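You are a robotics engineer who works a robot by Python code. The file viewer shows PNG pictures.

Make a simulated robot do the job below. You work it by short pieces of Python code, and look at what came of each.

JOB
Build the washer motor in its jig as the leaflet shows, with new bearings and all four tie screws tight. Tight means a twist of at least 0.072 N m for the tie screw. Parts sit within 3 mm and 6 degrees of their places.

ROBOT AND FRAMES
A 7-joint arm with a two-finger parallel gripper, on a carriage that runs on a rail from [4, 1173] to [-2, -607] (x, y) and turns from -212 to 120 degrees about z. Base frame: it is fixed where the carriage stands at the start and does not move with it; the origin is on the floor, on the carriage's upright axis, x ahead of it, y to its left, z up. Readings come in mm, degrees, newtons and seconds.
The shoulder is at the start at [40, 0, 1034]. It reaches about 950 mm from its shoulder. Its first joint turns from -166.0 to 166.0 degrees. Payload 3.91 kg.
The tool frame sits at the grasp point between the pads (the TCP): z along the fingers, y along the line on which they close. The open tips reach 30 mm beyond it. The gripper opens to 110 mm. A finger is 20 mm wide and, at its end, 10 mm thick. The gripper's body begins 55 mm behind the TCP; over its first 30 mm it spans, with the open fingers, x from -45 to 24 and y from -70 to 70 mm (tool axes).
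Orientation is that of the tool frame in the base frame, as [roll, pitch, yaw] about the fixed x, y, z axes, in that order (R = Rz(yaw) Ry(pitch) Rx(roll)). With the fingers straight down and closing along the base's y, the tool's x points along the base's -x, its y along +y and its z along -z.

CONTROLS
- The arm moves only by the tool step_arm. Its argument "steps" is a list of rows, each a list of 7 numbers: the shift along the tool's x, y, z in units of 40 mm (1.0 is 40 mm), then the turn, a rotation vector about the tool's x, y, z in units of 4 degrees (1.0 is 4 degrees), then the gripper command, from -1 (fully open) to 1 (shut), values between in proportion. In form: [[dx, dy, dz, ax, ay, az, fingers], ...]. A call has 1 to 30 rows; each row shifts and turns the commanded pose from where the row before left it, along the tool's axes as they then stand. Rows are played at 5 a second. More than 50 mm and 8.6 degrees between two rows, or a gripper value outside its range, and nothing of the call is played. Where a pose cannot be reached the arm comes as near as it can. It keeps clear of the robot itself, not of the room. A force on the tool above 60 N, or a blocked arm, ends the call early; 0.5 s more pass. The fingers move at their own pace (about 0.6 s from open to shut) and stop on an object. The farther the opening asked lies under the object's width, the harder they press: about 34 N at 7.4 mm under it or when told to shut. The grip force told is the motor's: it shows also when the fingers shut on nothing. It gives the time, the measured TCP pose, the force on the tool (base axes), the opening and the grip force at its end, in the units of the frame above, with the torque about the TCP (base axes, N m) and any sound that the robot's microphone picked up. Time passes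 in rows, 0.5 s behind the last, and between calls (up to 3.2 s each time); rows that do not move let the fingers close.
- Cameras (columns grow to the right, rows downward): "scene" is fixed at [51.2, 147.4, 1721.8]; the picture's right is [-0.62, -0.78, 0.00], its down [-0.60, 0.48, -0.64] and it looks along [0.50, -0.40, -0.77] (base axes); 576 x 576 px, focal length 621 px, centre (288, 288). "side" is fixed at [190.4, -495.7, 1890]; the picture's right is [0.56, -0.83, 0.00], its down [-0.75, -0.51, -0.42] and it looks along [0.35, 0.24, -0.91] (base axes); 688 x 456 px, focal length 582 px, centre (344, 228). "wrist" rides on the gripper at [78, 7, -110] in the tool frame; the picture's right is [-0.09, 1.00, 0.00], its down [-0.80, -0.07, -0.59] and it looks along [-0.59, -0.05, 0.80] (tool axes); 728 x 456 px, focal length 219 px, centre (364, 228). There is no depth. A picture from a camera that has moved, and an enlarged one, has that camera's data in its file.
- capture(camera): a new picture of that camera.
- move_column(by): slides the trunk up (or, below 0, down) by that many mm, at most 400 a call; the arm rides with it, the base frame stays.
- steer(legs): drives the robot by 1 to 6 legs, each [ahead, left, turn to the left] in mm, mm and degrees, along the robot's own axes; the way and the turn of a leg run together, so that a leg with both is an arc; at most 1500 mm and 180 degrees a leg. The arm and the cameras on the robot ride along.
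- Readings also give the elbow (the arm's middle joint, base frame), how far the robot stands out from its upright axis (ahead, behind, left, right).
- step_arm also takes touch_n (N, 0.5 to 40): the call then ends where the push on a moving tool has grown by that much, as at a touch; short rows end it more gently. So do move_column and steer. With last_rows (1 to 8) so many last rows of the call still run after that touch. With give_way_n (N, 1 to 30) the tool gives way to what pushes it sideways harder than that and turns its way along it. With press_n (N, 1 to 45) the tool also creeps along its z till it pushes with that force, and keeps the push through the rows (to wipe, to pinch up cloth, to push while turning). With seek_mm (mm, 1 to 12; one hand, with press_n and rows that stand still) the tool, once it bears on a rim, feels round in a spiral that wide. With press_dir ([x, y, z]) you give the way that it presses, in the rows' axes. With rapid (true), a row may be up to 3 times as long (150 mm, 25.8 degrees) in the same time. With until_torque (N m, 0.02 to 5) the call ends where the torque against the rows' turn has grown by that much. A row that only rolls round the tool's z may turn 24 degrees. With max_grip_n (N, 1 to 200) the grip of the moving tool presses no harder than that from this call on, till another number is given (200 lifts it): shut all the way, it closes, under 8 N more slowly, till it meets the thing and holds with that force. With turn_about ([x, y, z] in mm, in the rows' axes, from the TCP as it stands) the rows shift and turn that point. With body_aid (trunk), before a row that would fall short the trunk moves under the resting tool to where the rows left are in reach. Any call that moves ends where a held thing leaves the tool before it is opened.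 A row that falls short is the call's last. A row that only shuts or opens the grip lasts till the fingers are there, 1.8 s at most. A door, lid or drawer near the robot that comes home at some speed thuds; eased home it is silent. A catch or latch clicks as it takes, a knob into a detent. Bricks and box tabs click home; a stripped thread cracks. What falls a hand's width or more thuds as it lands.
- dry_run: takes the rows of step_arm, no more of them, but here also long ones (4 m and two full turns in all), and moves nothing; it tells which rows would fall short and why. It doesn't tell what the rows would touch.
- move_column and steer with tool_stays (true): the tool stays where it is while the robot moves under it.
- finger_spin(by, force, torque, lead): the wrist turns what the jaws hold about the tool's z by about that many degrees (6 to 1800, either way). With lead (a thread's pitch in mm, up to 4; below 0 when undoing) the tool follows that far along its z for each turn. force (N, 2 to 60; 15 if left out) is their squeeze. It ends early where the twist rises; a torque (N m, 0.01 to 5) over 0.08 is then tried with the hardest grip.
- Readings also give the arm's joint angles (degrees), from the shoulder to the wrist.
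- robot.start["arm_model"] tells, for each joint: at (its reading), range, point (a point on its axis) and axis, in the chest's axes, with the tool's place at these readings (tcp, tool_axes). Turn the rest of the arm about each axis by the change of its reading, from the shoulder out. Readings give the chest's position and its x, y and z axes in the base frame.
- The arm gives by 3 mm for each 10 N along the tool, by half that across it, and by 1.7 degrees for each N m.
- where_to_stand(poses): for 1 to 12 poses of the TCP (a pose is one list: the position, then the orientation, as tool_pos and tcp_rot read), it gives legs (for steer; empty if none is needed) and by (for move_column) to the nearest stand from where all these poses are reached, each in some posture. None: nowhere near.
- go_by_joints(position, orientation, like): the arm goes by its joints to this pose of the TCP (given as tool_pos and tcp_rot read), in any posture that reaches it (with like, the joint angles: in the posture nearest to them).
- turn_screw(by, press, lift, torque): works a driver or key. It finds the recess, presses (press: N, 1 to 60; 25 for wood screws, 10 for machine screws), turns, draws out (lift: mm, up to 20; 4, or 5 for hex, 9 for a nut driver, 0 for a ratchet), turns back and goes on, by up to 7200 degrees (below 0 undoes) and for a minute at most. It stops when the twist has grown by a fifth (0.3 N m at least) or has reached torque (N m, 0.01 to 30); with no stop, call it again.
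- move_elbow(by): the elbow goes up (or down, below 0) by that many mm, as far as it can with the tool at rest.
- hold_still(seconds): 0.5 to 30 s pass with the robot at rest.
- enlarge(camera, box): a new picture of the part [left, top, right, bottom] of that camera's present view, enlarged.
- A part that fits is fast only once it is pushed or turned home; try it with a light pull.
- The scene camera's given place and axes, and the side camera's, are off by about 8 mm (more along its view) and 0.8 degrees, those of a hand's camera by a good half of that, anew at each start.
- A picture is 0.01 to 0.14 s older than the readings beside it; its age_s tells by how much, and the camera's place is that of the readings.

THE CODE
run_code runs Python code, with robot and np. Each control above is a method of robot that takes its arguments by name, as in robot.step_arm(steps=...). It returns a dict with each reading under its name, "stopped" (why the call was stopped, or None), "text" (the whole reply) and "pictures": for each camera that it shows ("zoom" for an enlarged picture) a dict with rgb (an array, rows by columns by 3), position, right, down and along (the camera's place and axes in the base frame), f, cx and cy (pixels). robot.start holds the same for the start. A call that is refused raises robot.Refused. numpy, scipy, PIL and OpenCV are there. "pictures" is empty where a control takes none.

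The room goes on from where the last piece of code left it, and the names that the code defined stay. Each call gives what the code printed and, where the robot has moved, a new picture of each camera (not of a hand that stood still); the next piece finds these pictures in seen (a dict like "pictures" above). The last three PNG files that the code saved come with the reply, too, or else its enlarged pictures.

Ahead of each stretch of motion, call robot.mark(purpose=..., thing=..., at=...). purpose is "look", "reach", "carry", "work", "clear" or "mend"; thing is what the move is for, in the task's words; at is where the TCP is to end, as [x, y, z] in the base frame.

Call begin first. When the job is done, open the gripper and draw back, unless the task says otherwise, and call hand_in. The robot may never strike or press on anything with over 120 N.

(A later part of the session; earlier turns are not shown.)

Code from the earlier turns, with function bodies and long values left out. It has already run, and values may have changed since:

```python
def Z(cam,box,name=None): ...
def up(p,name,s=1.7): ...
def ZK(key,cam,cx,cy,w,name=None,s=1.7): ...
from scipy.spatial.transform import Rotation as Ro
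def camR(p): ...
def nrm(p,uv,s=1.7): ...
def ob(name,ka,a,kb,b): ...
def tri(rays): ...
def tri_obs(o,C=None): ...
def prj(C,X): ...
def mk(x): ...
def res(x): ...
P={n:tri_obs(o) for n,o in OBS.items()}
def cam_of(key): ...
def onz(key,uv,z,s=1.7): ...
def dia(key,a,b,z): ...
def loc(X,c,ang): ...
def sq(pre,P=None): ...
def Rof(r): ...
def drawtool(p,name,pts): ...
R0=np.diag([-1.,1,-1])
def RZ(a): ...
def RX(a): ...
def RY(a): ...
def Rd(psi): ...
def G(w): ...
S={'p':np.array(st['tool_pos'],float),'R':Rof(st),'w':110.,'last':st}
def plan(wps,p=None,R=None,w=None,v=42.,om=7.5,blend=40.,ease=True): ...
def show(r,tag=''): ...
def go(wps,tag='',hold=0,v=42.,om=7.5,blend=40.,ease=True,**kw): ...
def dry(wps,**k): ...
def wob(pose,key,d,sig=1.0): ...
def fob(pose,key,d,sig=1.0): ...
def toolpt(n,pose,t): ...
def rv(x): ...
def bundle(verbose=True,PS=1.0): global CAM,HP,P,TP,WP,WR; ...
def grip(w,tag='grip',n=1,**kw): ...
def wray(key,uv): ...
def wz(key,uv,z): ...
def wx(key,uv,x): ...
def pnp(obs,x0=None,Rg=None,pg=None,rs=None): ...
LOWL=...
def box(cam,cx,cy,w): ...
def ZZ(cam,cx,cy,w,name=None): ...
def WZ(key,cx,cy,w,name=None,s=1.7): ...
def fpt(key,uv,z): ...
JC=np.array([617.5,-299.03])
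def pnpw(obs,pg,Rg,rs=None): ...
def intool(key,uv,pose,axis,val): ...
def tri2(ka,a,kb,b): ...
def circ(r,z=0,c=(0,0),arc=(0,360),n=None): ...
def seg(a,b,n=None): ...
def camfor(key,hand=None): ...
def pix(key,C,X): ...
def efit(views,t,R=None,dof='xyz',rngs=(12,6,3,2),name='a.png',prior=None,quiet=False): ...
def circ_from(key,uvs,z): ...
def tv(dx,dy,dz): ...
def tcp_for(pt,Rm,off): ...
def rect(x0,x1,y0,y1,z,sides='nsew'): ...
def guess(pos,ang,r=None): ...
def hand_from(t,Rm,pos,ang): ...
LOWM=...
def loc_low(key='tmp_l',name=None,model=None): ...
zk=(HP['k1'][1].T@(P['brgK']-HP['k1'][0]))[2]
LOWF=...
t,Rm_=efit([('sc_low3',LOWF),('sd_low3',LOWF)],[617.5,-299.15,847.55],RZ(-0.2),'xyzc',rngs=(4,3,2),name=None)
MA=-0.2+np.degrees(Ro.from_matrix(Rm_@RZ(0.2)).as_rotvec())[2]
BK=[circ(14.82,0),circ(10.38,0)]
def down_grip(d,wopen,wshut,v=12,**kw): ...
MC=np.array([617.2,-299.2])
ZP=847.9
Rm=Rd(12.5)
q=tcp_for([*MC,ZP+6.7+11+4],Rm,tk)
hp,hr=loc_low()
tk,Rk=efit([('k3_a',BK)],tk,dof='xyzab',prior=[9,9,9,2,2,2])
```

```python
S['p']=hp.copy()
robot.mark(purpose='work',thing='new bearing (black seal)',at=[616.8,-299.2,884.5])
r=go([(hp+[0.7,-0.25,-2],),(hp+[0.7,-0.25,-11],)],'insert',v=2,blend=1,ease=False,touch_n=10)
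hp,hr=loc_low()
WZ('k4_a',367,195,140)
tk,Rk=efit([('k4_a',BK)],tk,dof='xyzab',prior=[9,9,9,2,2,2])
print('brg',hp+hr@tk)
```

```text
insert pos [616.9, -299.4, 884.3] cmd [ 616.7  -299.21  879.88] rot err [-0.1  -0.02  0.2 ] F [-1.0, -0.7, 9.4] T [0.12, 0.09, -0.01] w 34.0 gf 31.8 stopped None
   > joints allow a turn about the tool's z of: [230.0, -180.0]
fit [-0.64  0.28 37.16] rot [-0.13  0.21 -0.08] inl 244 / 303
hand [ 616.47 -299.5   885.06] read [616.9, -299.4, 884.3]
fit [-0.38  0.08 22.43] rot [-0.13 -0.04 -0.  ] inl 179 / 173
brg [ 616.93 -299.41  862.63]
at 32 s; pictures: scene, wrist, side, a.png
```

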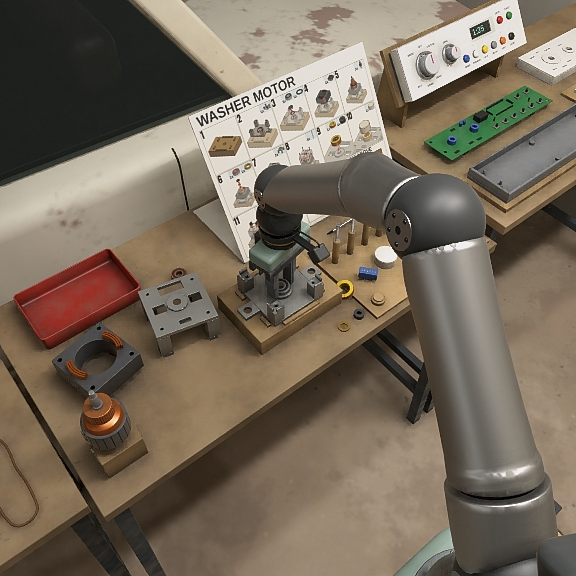

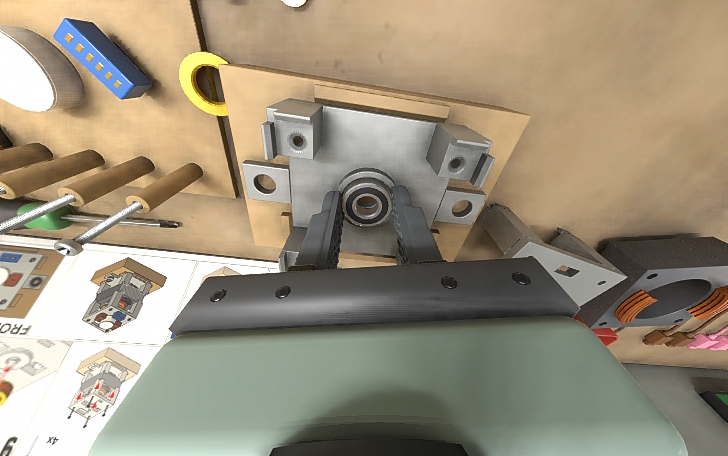

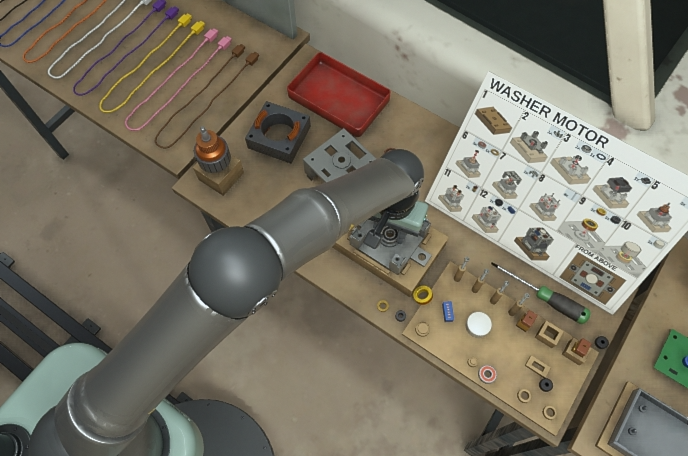

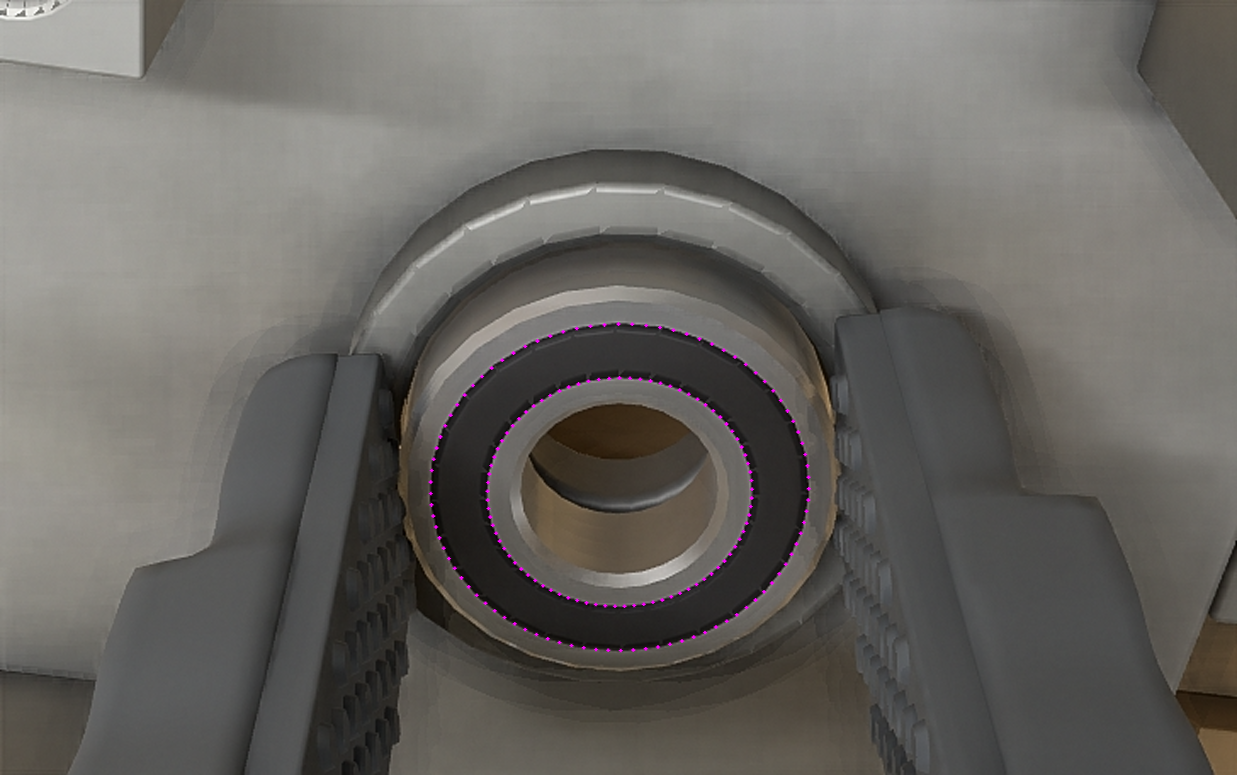

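```python
r=go([(S['p']+[0,0,-4.5],)],'press',v=3,ease=False,hold=2)
hp,hr=loc_low(); WZ('k4_a',367,195,140)
tk,Rk=efit([('k4_a',BK)],tk,dof='xyz',name=None); print('brg',hp+hr@tk)
r=go([([S['p'][0],S['p'][1],886.6],)],'pull',v=6,ease=False,hold=3)
hp,hr=loc_low(); WZ('k4_a',367,195,140)
tk,Rk=efit([('k4_a',BK)],tk,dof='xyz',name='a.png'); print('brg',hp+hr@tk)
```

```text
press pos [616.8, -299.5, 884.3] cmd [ 616.7  -299.21  875.38] rot err [-0.08 -0.12  0.2 ] F [-1.2, 1.3, 16.8] T [0.15, 0.17, -0.04] w 34.0 gf 31.7 stopped None
   > mean force: [-1.26, 0.88, 17.38]
   > joints allow a turn about the tool's z of: [230.0, -180.0]
fit [-0.58  0.28 37.11] rot [-0.08  0.1  -0.09] inl 261 / 303
hand [ 616.54 -299.51  885.01] read [616.8, -299.5, 884.3]
fit [-0.44  0.08 22.5 ] rot [0. 0. 0.] inl 173 / 173
brg [ 617.04 -299.39  862.51]
pull pos [616.1, -298.9, 889.7] cmd [ 616.7  -299.21  886.6 ] rot err [-0.2  -0.04  0.2 ] F [0.5, -0.1, -0.5] T [0.01, 0.04, -0.02] w 34.0 gf 32.4 stopped None
   > mean force: [-0.56, 0.09, -0.29]
   > joints allow a turn about the tool's z of: [230.0, -180.0]
fit [-0.45  0.47 41.12] rot [-0.15  0.09 -0.1 ] inl 251 / 303
hand [ 616.75 -299.53  889.02] read [616.1, -298.9, 889.7]
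fit [-0.41  0.08 22.47] rot [0. 0. 0.] inl 173 / 173
brg [ 617.2  -299.48  866.55]
at 34 s; pictures: scene, wrist, side, a.png
```

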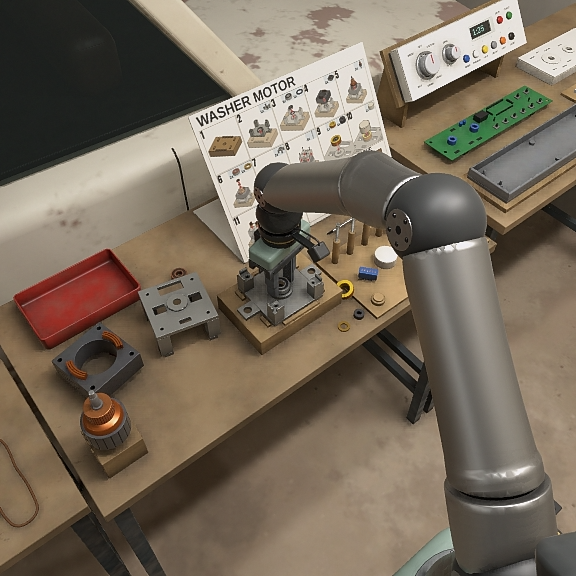

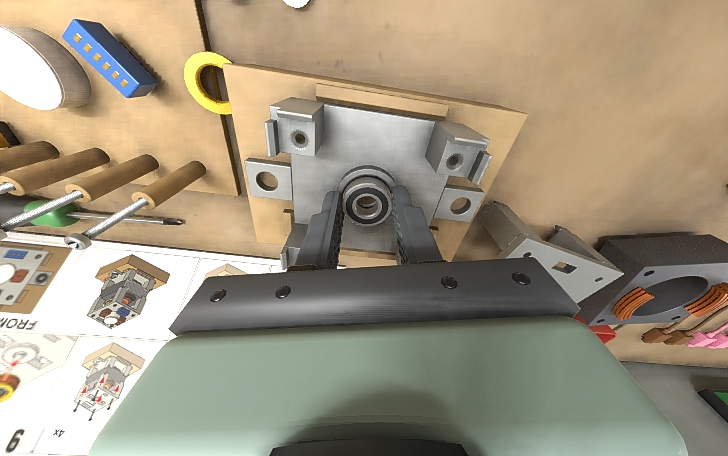

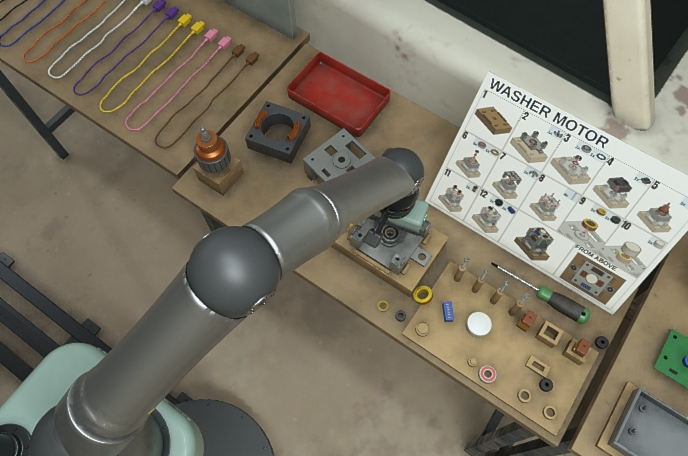

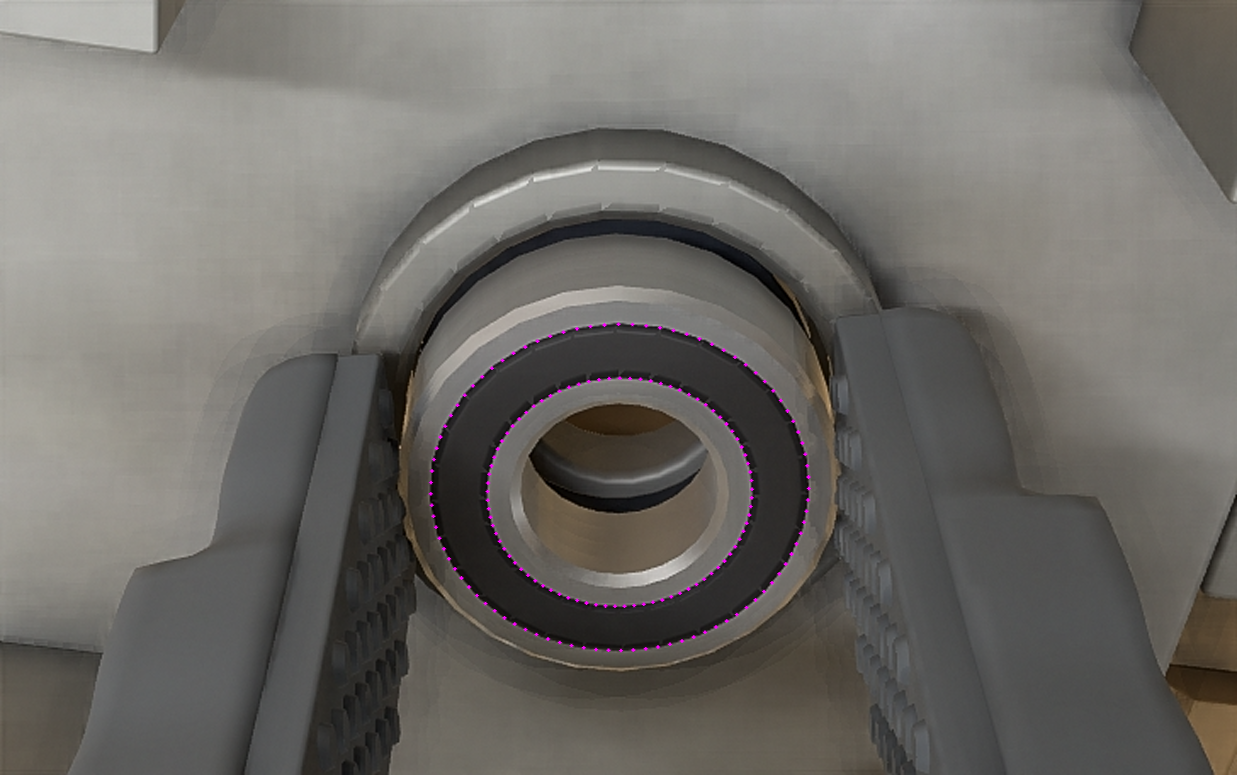

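```python
S['p']=hp.copy()
robot.mark(purpose='work',thing='new bearing (black seal)',at=[616.8,-299.3,887])
r=go([(hp+[0,0.15,-4.3],)],'down',v=4,ease=False,hold=1)
r=grip(41,'open')
WZ('k5_a',367,195,140); hp,hr=loc_low(); tk,Rk=efit([('k5_a',BK)],tk,dof='xyz',name=None); print('brg free',hp+hr@tk)
S['p']=hp.copy()
r=down_grip((tk[0],tk[1],tk[2]-25.0),41,22)
def press(n,rows=4,tag='press',**kw):
    r=robot.step_arm(steps=[[0,0,0,0,0,0,G(S['w'])]]*rows,press_n=n,**kw); S['p']=np.array(r['tool_pos'],float); show(r,tag); return r
r=press(30)
WZ('k5_a',367,195,140); hp,hr=loc_low(); tk,Rk=efit([('k5_a',BK)],[0,0,25],dof='xyz',name='a.png'); print('brg pressed',hp+hr@tk)
```

```text
down pos [616.5, -299.3, 884.5] cmd [ 616.75 -299.38  884.72] rot err [-0.2  -0.04  0.2 ] F [-0.2, -2.1, 1.8] T [0.02, 0.02, -0.01] w 34.0 gf 31.9 stopped None
   > joints allow a turn about the tool's z of: [230.0, -180.0]
open pos [617.5, -298.0, 884.6] cmd [ 616.75 -299.38  884.72] rot err [-0.2  -0.04 -0.1 ] F [0.1, -1.3, -0.5] T [-0.06, -0.01, -0.07] w 45.1 gf 16.9 stopped None
   > mean force: [0.05, -1.04, 1.06]
   > joints allow a turn about the tool's z of: [230.0, -180.0]
fit [-1.2  -0.05 36.12] rot [-0.04 -1.3  -0.82] inl 217 / 303
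hand [ 616.79 -299.07  884.04] read [617.5, -298.0, 884.6]
fit [-0.49  0.38 21.09] rot [0. 0. 0.] inl 173 / 173
brg free [ 616.74 -298.79  862.94]
grip pos [617.9, -298.6, 886.3] cmd [ 617.18 -298.6   887.95] rot err [-0.1  -0.02 -0.  ] F [0.5, 0.1, 0.5] T [0.02, 0.0, 0.02] w 33.7 gf 34.1 stopped None
   > mean force: [-0.54, -0.47, -0.11]
   > joints allow a turn about the tool's z of: [230.0, -180.0]
press pos [619.4, -298.2, 884.8] cmd [ 619.4 -298.2  884.8] rot err [ 0.04 -0.2  -0.  ] F [-1.9, 0.2, 27.2] T [0.24, 0.25, -0.01] w 33.6 gf 34.0 stopped None
   > mean force: [-2.38, 0.07, 16.42]
   > joints allow a turn about the tool's z of: [230.0, -180.0]
fit [ 1.93 -1.29 34.69] rot [ 0.66 -2.98 -0.25] inl 131 / 303
hand [ 620.54 -297.56  882.46] read [619.4, -298.2, 884.8]
fit [ 0.44  0.07 22.54] rot [0. 0. 0.] inl 173 / 173
brg pressed [ 618.97 -297.56  859.97]
at 38 s; pictures: scene, wrist, side, a.png
```

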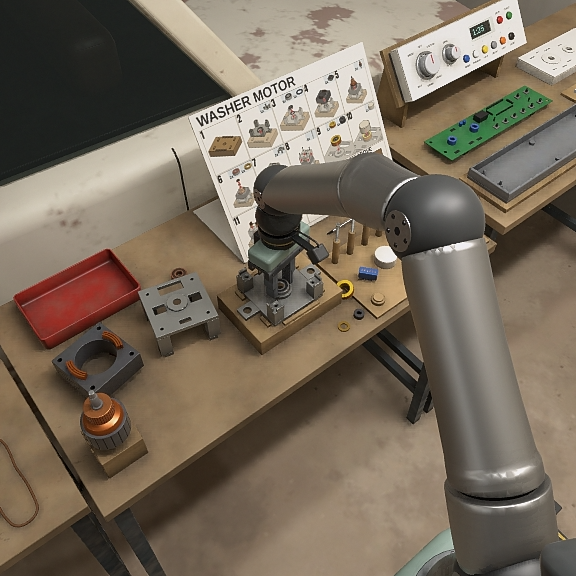

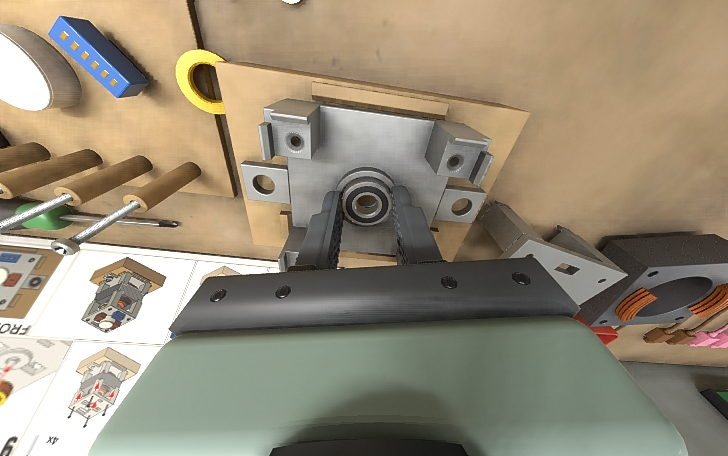

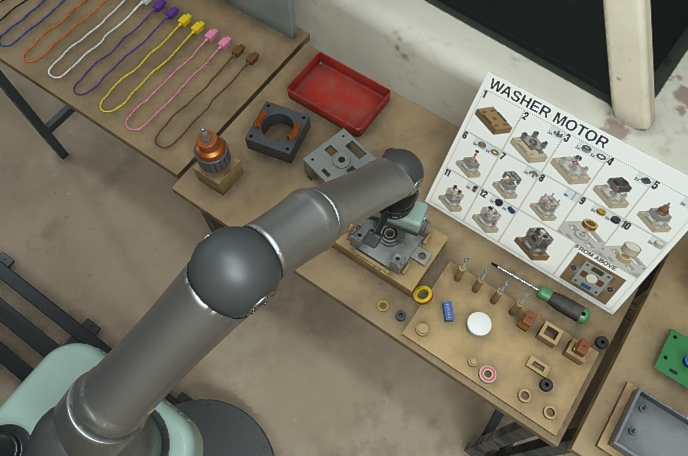

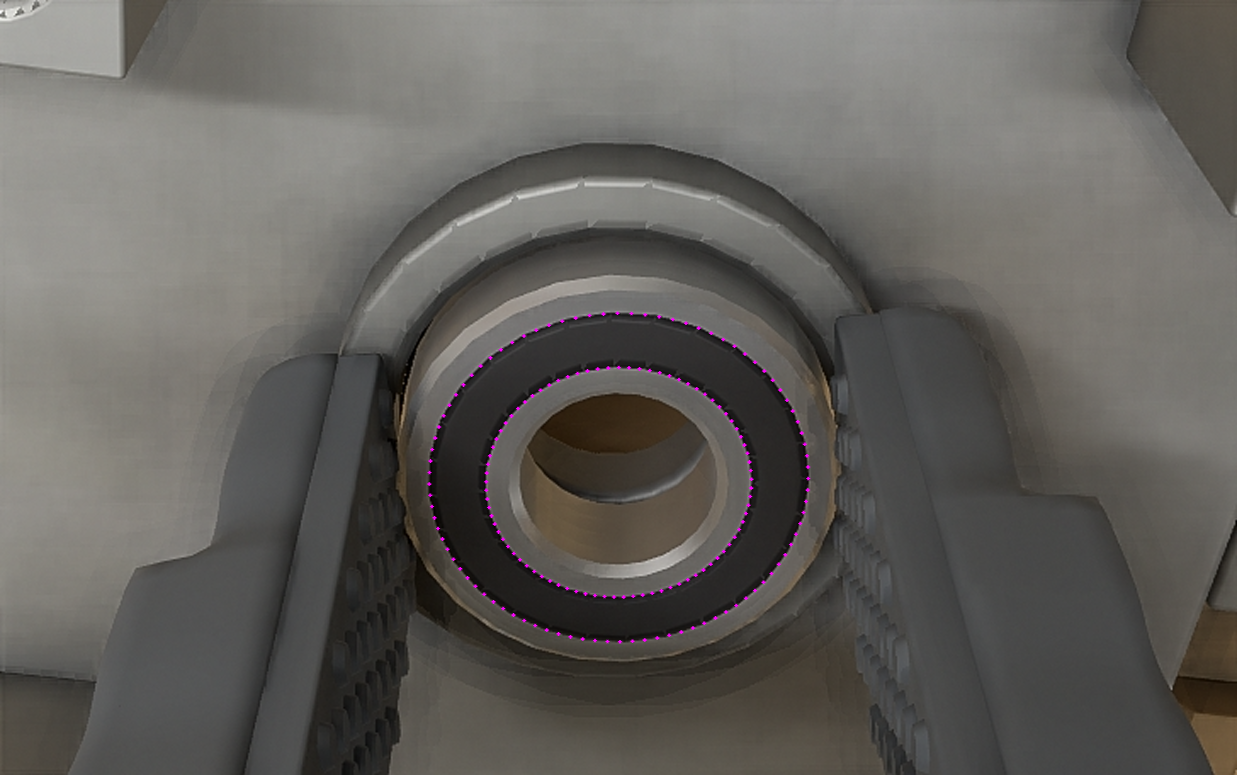

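```python
def loc(model,pos,ang,key='tmp_l',name=None,zoom=(367,180,300),dof='xyzc',rngs=(12,8,5,3,2),quiet=False):
    WZ(key,*zoom)
    t0,Rg=guess(pos,ang)
    Rg=rv([-0.12,0.1,0])@Rg
    t,Rm_=efit([(key,model)],t0,Rg,dof,rngs=rngs,name=name,quiet=quiet)
    hp,hr=hand_from(t,Rm_,pos,ang); print('hand',hp,'read',S['last']['tool_pos']); return hp,hr
def loc_low(name=None): return loc(LOWM,[*MC,ZP],-0.2,name=name)
hp,hr=loc_low(); print('brg',hp+hr@tk)
z0=S['last']['tool_pos'][2]
r=go([(S['p']+[-0.8,-0.4,9],)],'ease',v=6,ease=False,hold=2)
hp,hr=loc_low(); WZ('k5_a',367,195,140); tk,Rk=efit([('k5_a',BK)],tk,dof='xyz',name='a.png'); print('brg',hp+hr@tk)
```

```text
fit [ 0.02 -0.32 37.03] rot [ 0.   -0.   -0.59] inl 243 / 303
hand [ 616.95 -298.85  884.93] read [619.4, -298.2, 884.8]
brg [ 616.63 -298.89  862.39]
ease pos [619.4, -298.1, 884.8] cmd [ 618.6 -298.6  893.8] rot err [ 0.04 -0.2  -0.  ] F [2.6, 0.4, 9.3] T [0.1, 0.04, -0.04] w 33.6 gf 33.8 stopped None
   > mean force: [2.65, -0.51, 9.69]
   > joints allow a turn about the tool's z of: [230.0, -180.0]
fit [ 0.05 -0.32 37.  ] rot [-0.   -0.   -0.57] inl 249 / 303
hand [ 616.98 -298.84  884.9 ] read [619.4, -298.1, 884.8]
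fit [ 0.44  0.08 22.52] rot [0. 0. 0.] inl 173 / 173
brg [ 616.66 -298.87  862.37]
at 39 s; pictures: scene, wrist, side, a.png
```

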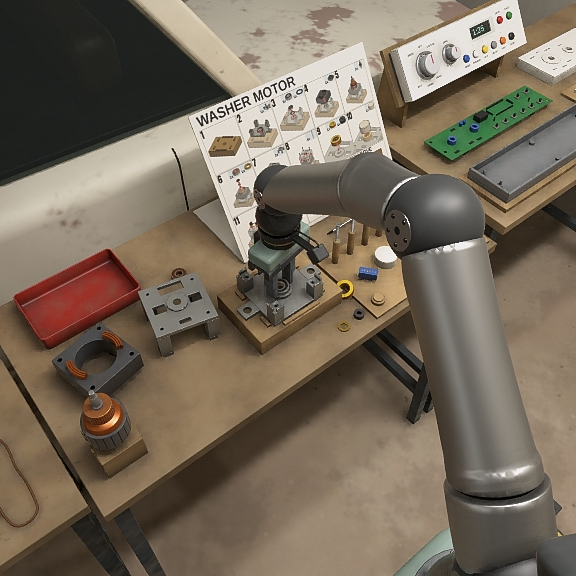

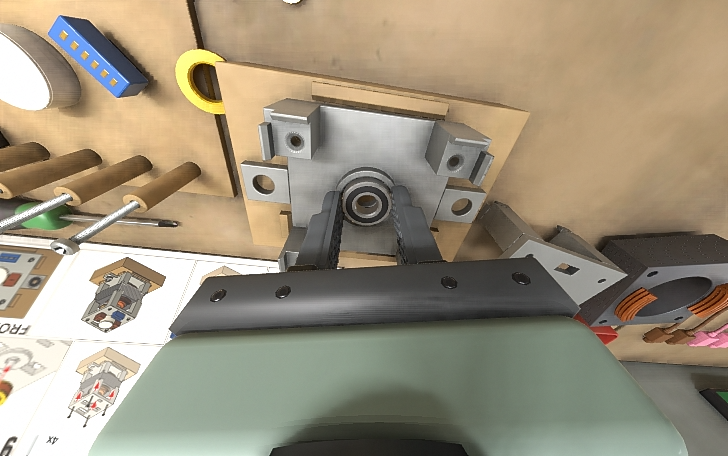

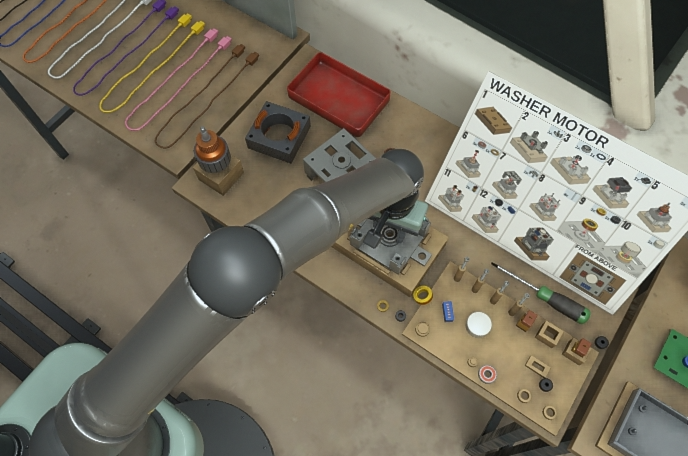

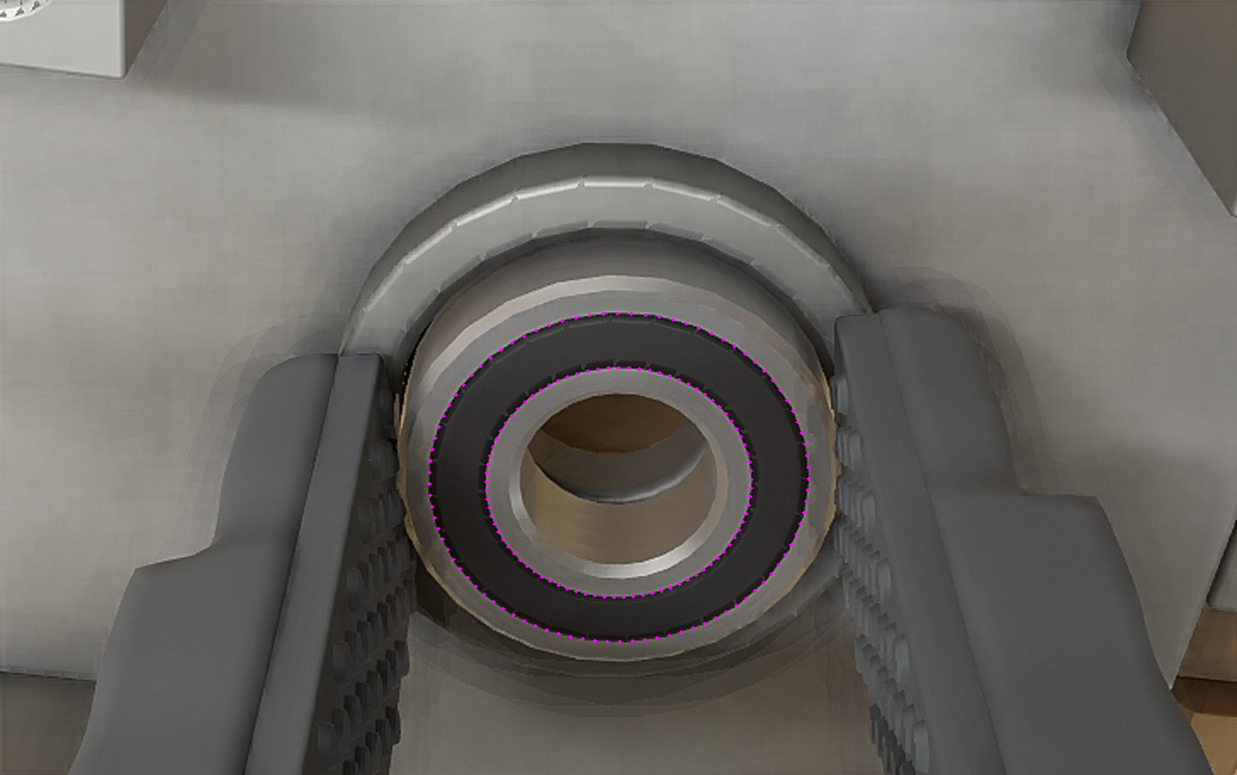

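```python
r=go([(S['p']+[0.3,0,6.5],)],'pull',v=4,ease=False,hold=3)
hp,hr=loc_low(); WZ('k5_a',367,195,140); tk,Rk=efit([('k5_a',BK)],tk,dof='xyz',name='a.png'); print('brg',hp+hr@tk)
```

```text
pull pos [617.7, -298.5, 884.8] cmd [ 618.9 -298.6  900.3] rot err [-0.08 -0.12 -0.  ] F [2.3, -0.3, -0.2] T [-0.02, -0.05, 0.01] w 33.6 gf 33.8 stopped None
   > mean force: [1.34, 0.35, 0.04]
   > joints allow a turn about the tool's z of: [230.0, -180.0]
fit [-0.27  0.24 37.84] rot [ 0.   -0.   -0.54] inl 237 / 303
hand [ 616.83 -299.37  885.74] read [617.7, -298.5, 884.8]
fit [ 0.43  0.09 22.53] rot [0. 0. 0.] inl 173 / 173
brg [ 616.48 -299.45  863.21]
at 40 s; pictures: scene, wrist, side, a.png
```

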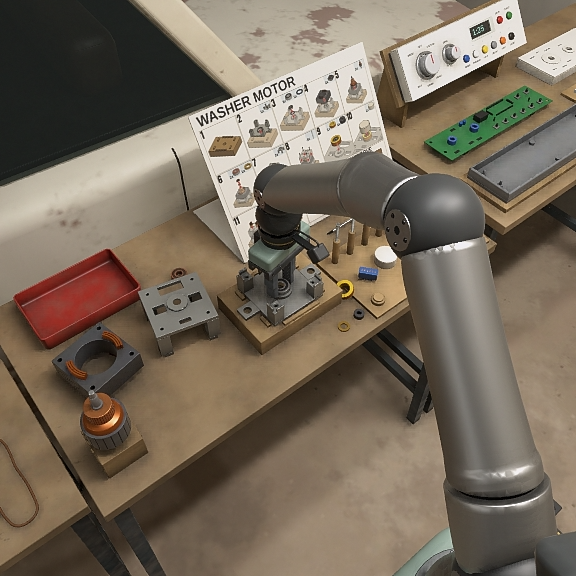

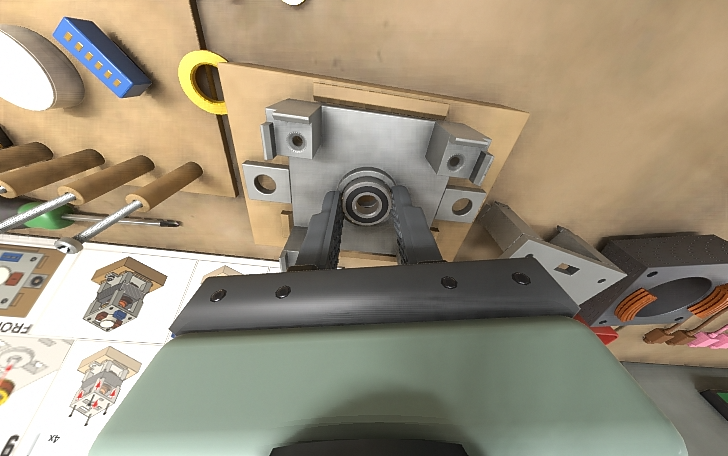

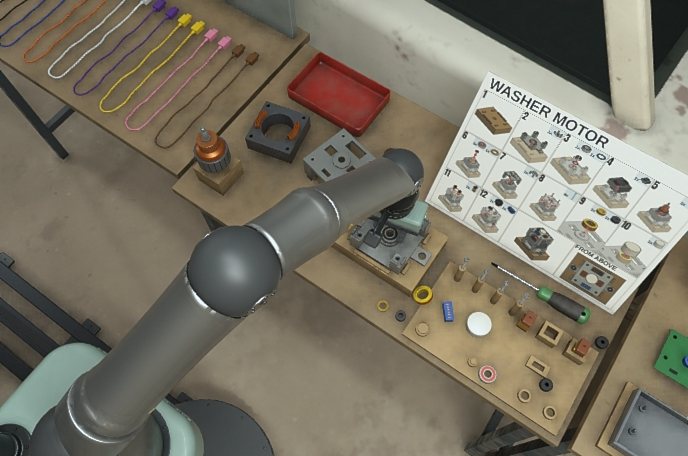

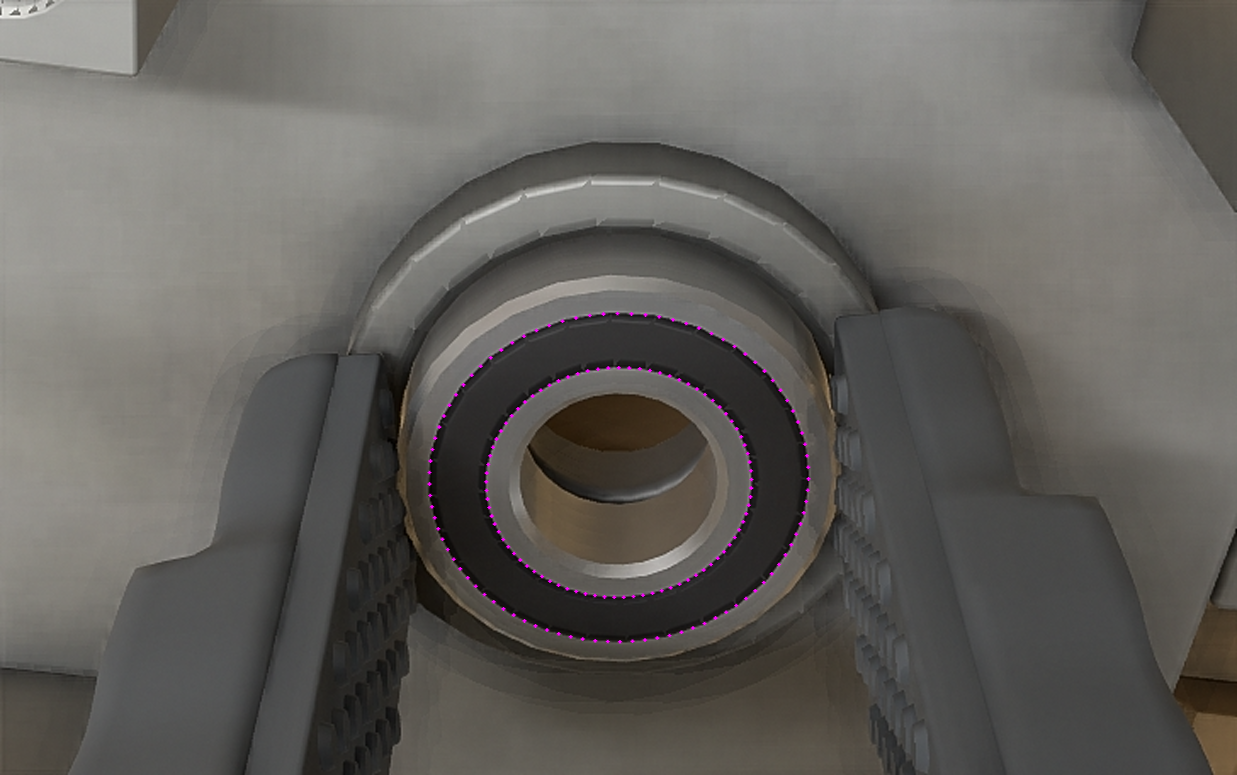

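```python
S['p']=hp.copy()
robot.mark(purpose='clear',thing='new bearing (black seal)',at=[617,-299,945])
r=grip(44,'open')
cs,as_,_,_=sq('st'); print(cs,as_)
robot.mark(purpose='reach',thing='stator',at=[cs[0],cs[1],850])
r=go([([617,-299.3,950],None,46),([cs[0],cs[1],950],Rd(as_),110),([cs[0],cs[1],892],)],'to stator',blend=35,hold=1)
WZ('s1_a',367,190,300,'a.png')
ZK('sc_low4','scene',283,290,110,'b.png'); ZK('sd_low4','side',392,232,130,'c.png')
```

```text
open pos [617.9, -299.8, 887.1] cmd [ 616.83 -299.37  885.74] rot err [-0.08 -0.12 -0.  ] F [-0.4, -0.7, 0.4] T [0.03, -0.01, 0.02] w 43.4 gf 0.0 stopped None
   > mean force: [0.51, 0.22, -0.19]
   > joints allow a turn about the tool's z of: [230.0, -180.0]
[695.11  34.51 852.03] 12.502137613668893
to stator pos [693.9, 35.7, 890.9] cmd [695.11  34.51 892.  ] rot err [-0.51 -0.01  0.3 ] F [0.1, 0.5, -0.5] T [-0.02, -0.04, -0.02] w 109.9 gf 0.1 stopped None
   > joints allow a turn about the tool's z of: [180.0, -200.0]
at 43 s; pictures: scene, wrist, side, a.png, b.png, c.png
```

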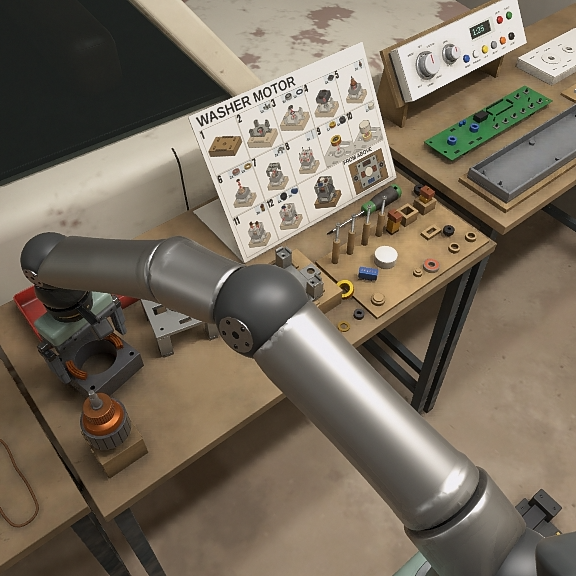

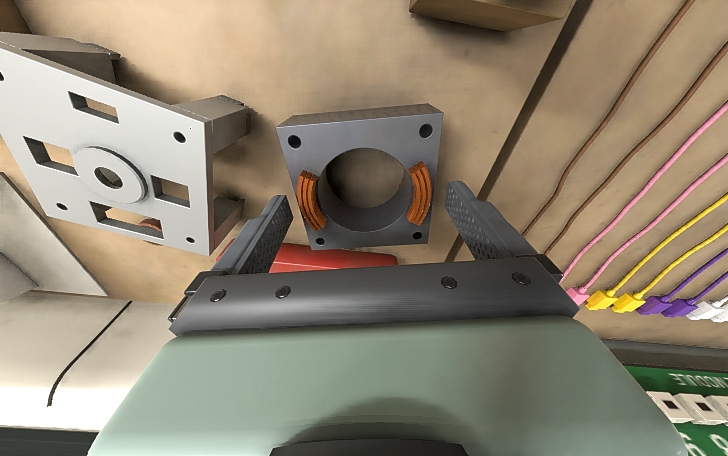

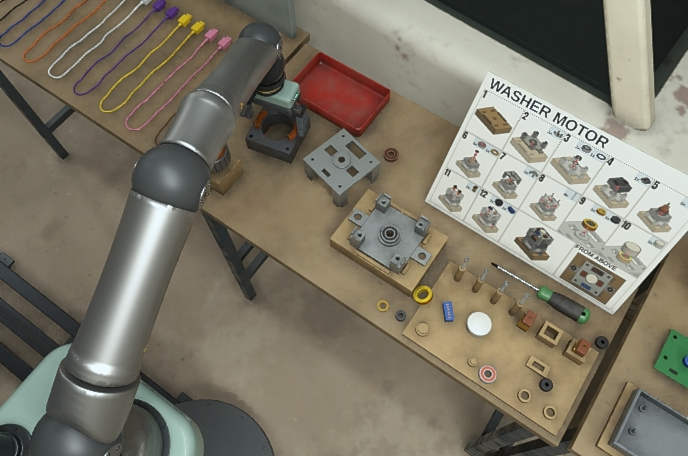

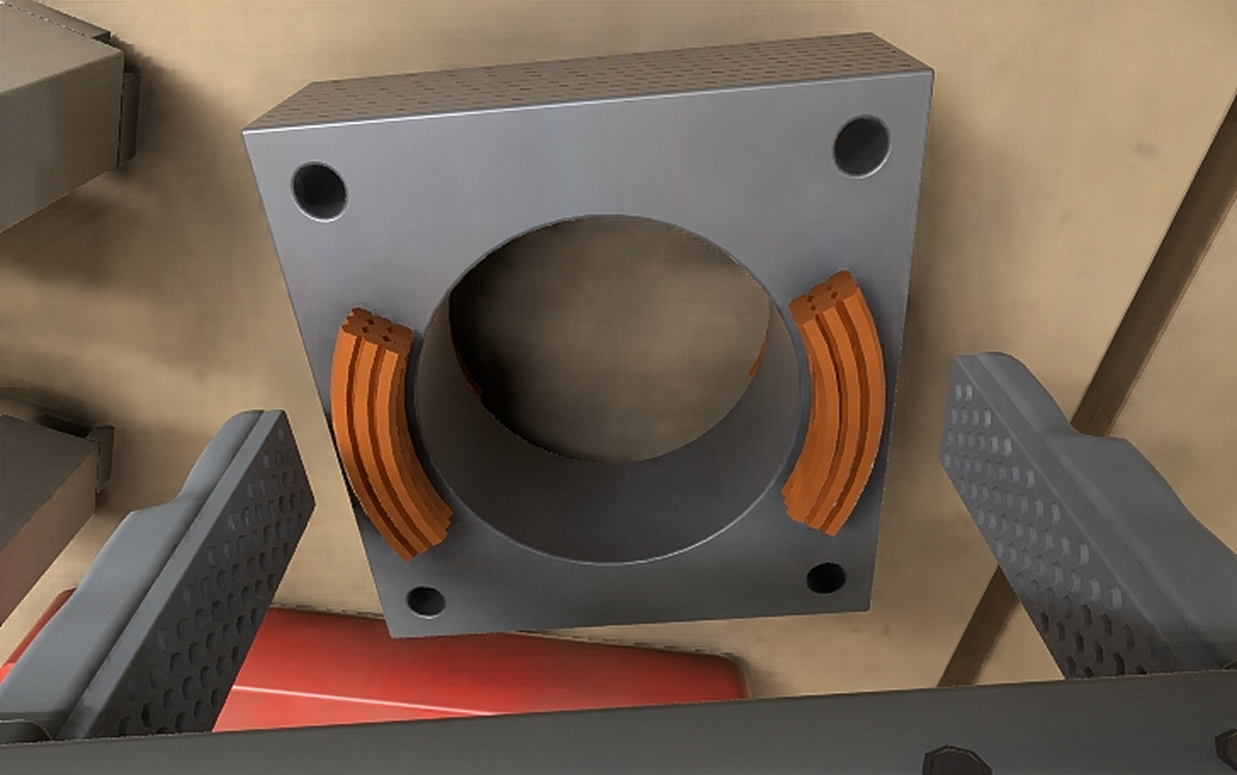

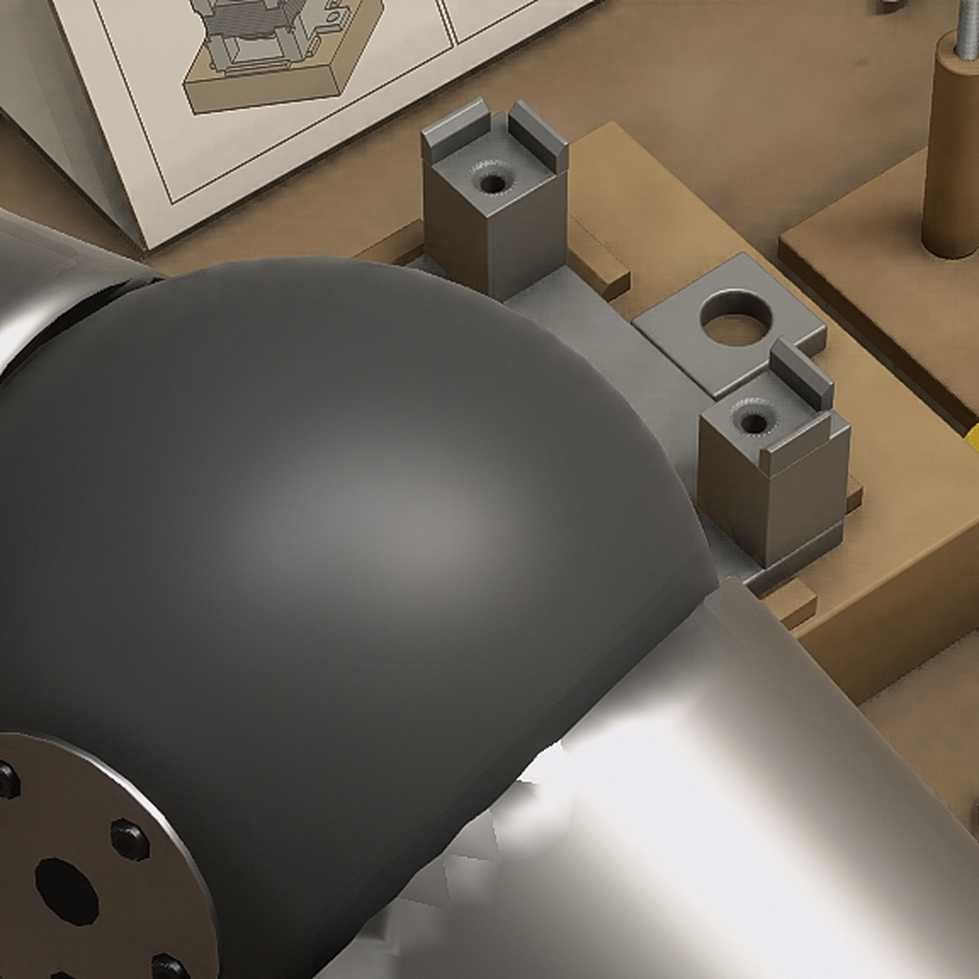

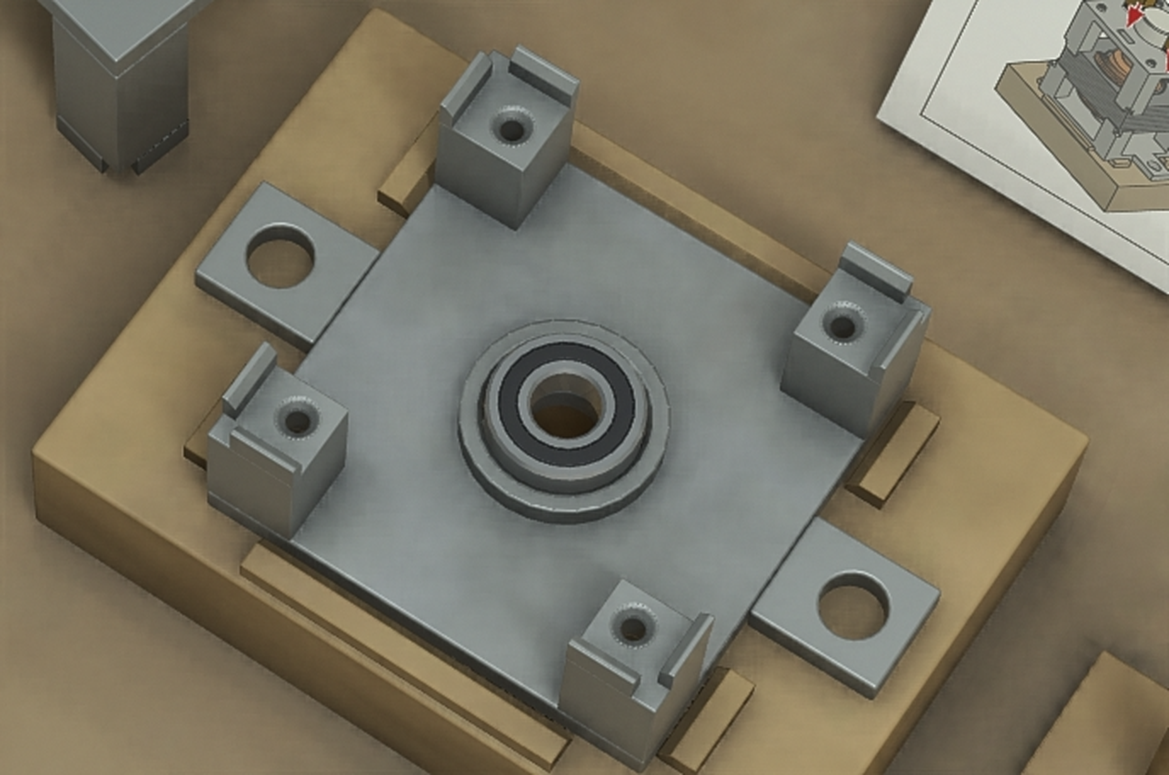

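```python
a_=pnpw([(LOWL[n],'sc_low4',uv) for n,uv in {'lowB':(493,180),'lowC':(754,420),'earM':(736,318)}.items()]+[(LOWL[n],'sd_low4',uv) for n,uv in {'lowA':(513,127),'lowB':(844,324),'lowC':(634,626),'lowD':(298,418),'earM':(854,605),'earP':(280,255)}.items()],np.r_[JC,847],np.eye(3)); print(a_)
MC=a_[0][:2].copy(); MA=a_[1][2]
print('brg',efit([('sd_low4',BK)],[*MC,ZP+14.5],dof='xy',name=None,rngs=(5,3,2))[0])
for uvs in([(415,390),(610,213),(803,400),(610,564)],): print(circ_from('s1_a',uvs,39))
print([wz('s1_a',uv,39) for uv in[(243,130),(935,69),(391,638),(870,609)]])
def STM(h=51.7): return [circ(35.2,0),*[circ(4.15,0,(sx*42.15,sy*42.15)) for sx in(1,-1) for sy in(1,-1)],seg((h,-h,0),(h,h,0)),seg((-h,h,0),(-20,h,0)),seg((-h,-h,0),(-20,-h,0)),seg((h,h,0),(25,h,0)),seg((h,-h,0),(25,-h,0))]
t0,Rg=guess(cs,as_)
ts,Rs=efit([('s1_a',STM())],t0,Rg,'xyzabc',rngs=(10,6,3,2),prior=[9,9,9,.3,.3,3])
print(np.degrees(Ro.from_matrix(Rs@R0).as_rotvec()))
```

```text
(array([ 618.08, -298.69,  847.76]), array([-0.05, -0.25,  0.27]), np.float64(1.924199758869534))
fit [ 617.41 -298.93  862.4 ] rot [0. 0. 0.] inl 173 / 173
brg [ 617.41 -298.93  862.4 ]
(array([ 0.05, -1.42, 39.  ]), np.float64(35.2885003666578))
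[array([ 52.23, -52.76,  39.  ]), array([51.7 , 50.66, 39.  ]), array([-51.44, -53.75,  39.  ]), array([-52.11,  50.34,  39.  ])]
fit [ 0.01 -1.64 38.67] rot [ 0.05 -0.04 -0.04] inl 274 / 328
[-0.45 -0.14  0.26]
at 43 s; pictures: a.png
```

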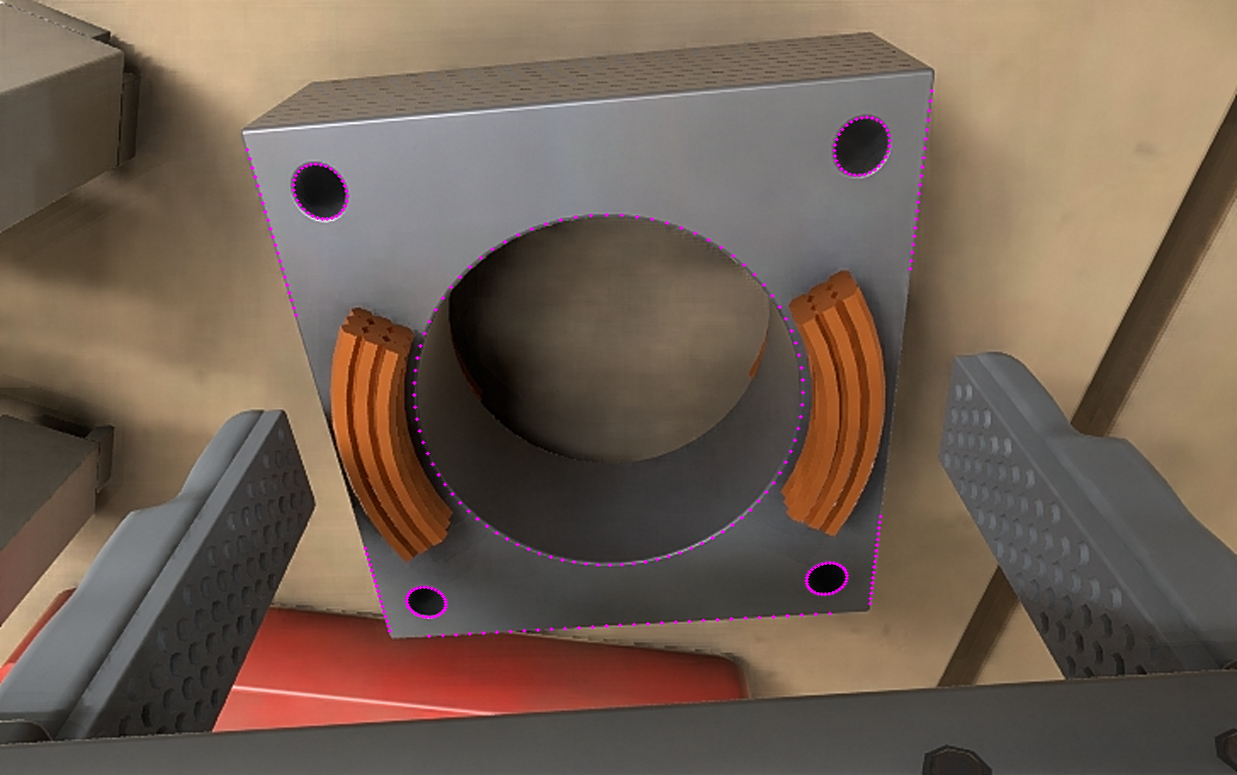

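```python
hp,hr=hand_from(ts,Rs,cs,as_); print(hp)
S['p']=hp.copy(); S['R']=hr.copy()
robot.mark(purpose='reach',thing='stator',at=[cs[0],cs[1],cs[2]-5])
rows,(p_,R_,w_)=plan([([cs[0],cs[1],hp[2]-6],Rd(as_)),([cs[0],cs[1],cs[2]-5],)],v=14,blend=3,ease=False)
r=robot.step_arm(steps=rows,touch_n=8); S.update(p=p_,R=R_); show(r,'down')
if not r['stopped']:
    r=grip(80)
WZ('s2_a',367,215,400)
ts,Rs=efit([('s2_a',[circ(35.2,0,arc=(100,260)),*[circ(4.15,0,(-42.15,sy*42.15)) for sy in(1,-1)],seg((-51.7,51.7,0),(-25,51.7,0)),seg((-51.7,-51.7,0),(-25,-51.7,0))])],[0,0,-5],R0.T,'xyzc',rngs=(12,8,4,2))
```

```text
[694.79  36.42 890.68]
down pos [695.3, 32.2, 848.4] cmd [695.11  34.51 847.03] rot err [ 0.27  0.16 -0.2 ] F [0.7, -0.7, -0.3] T [-0.03, 0.02, -0.01] w 109.9 gf 0.0 stopped None
   > joints allow a turn about the tool's z of: [180.0, -200.0]
grip pos [695.3, 32.3, 848.3] cmd [695.11  34.51 847.03] rot err [ 0.39  0.09 -0.2 ] F [0.8, 0.6, 0.1] T [0.02, 0.01, 0.0] w 104.0 gf 33.9 stopped None
   > mean force: [-0.05, 0.14, 0.27]
   > joints allow a turn about the tool's z of: [180.0, -200.0]
fit [-0.24  0.12 -3.81] rot [ 0.    0.   -0.37] inl 121 / 140
at 46 s; pictures: scene, wrist, side, a.png
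```

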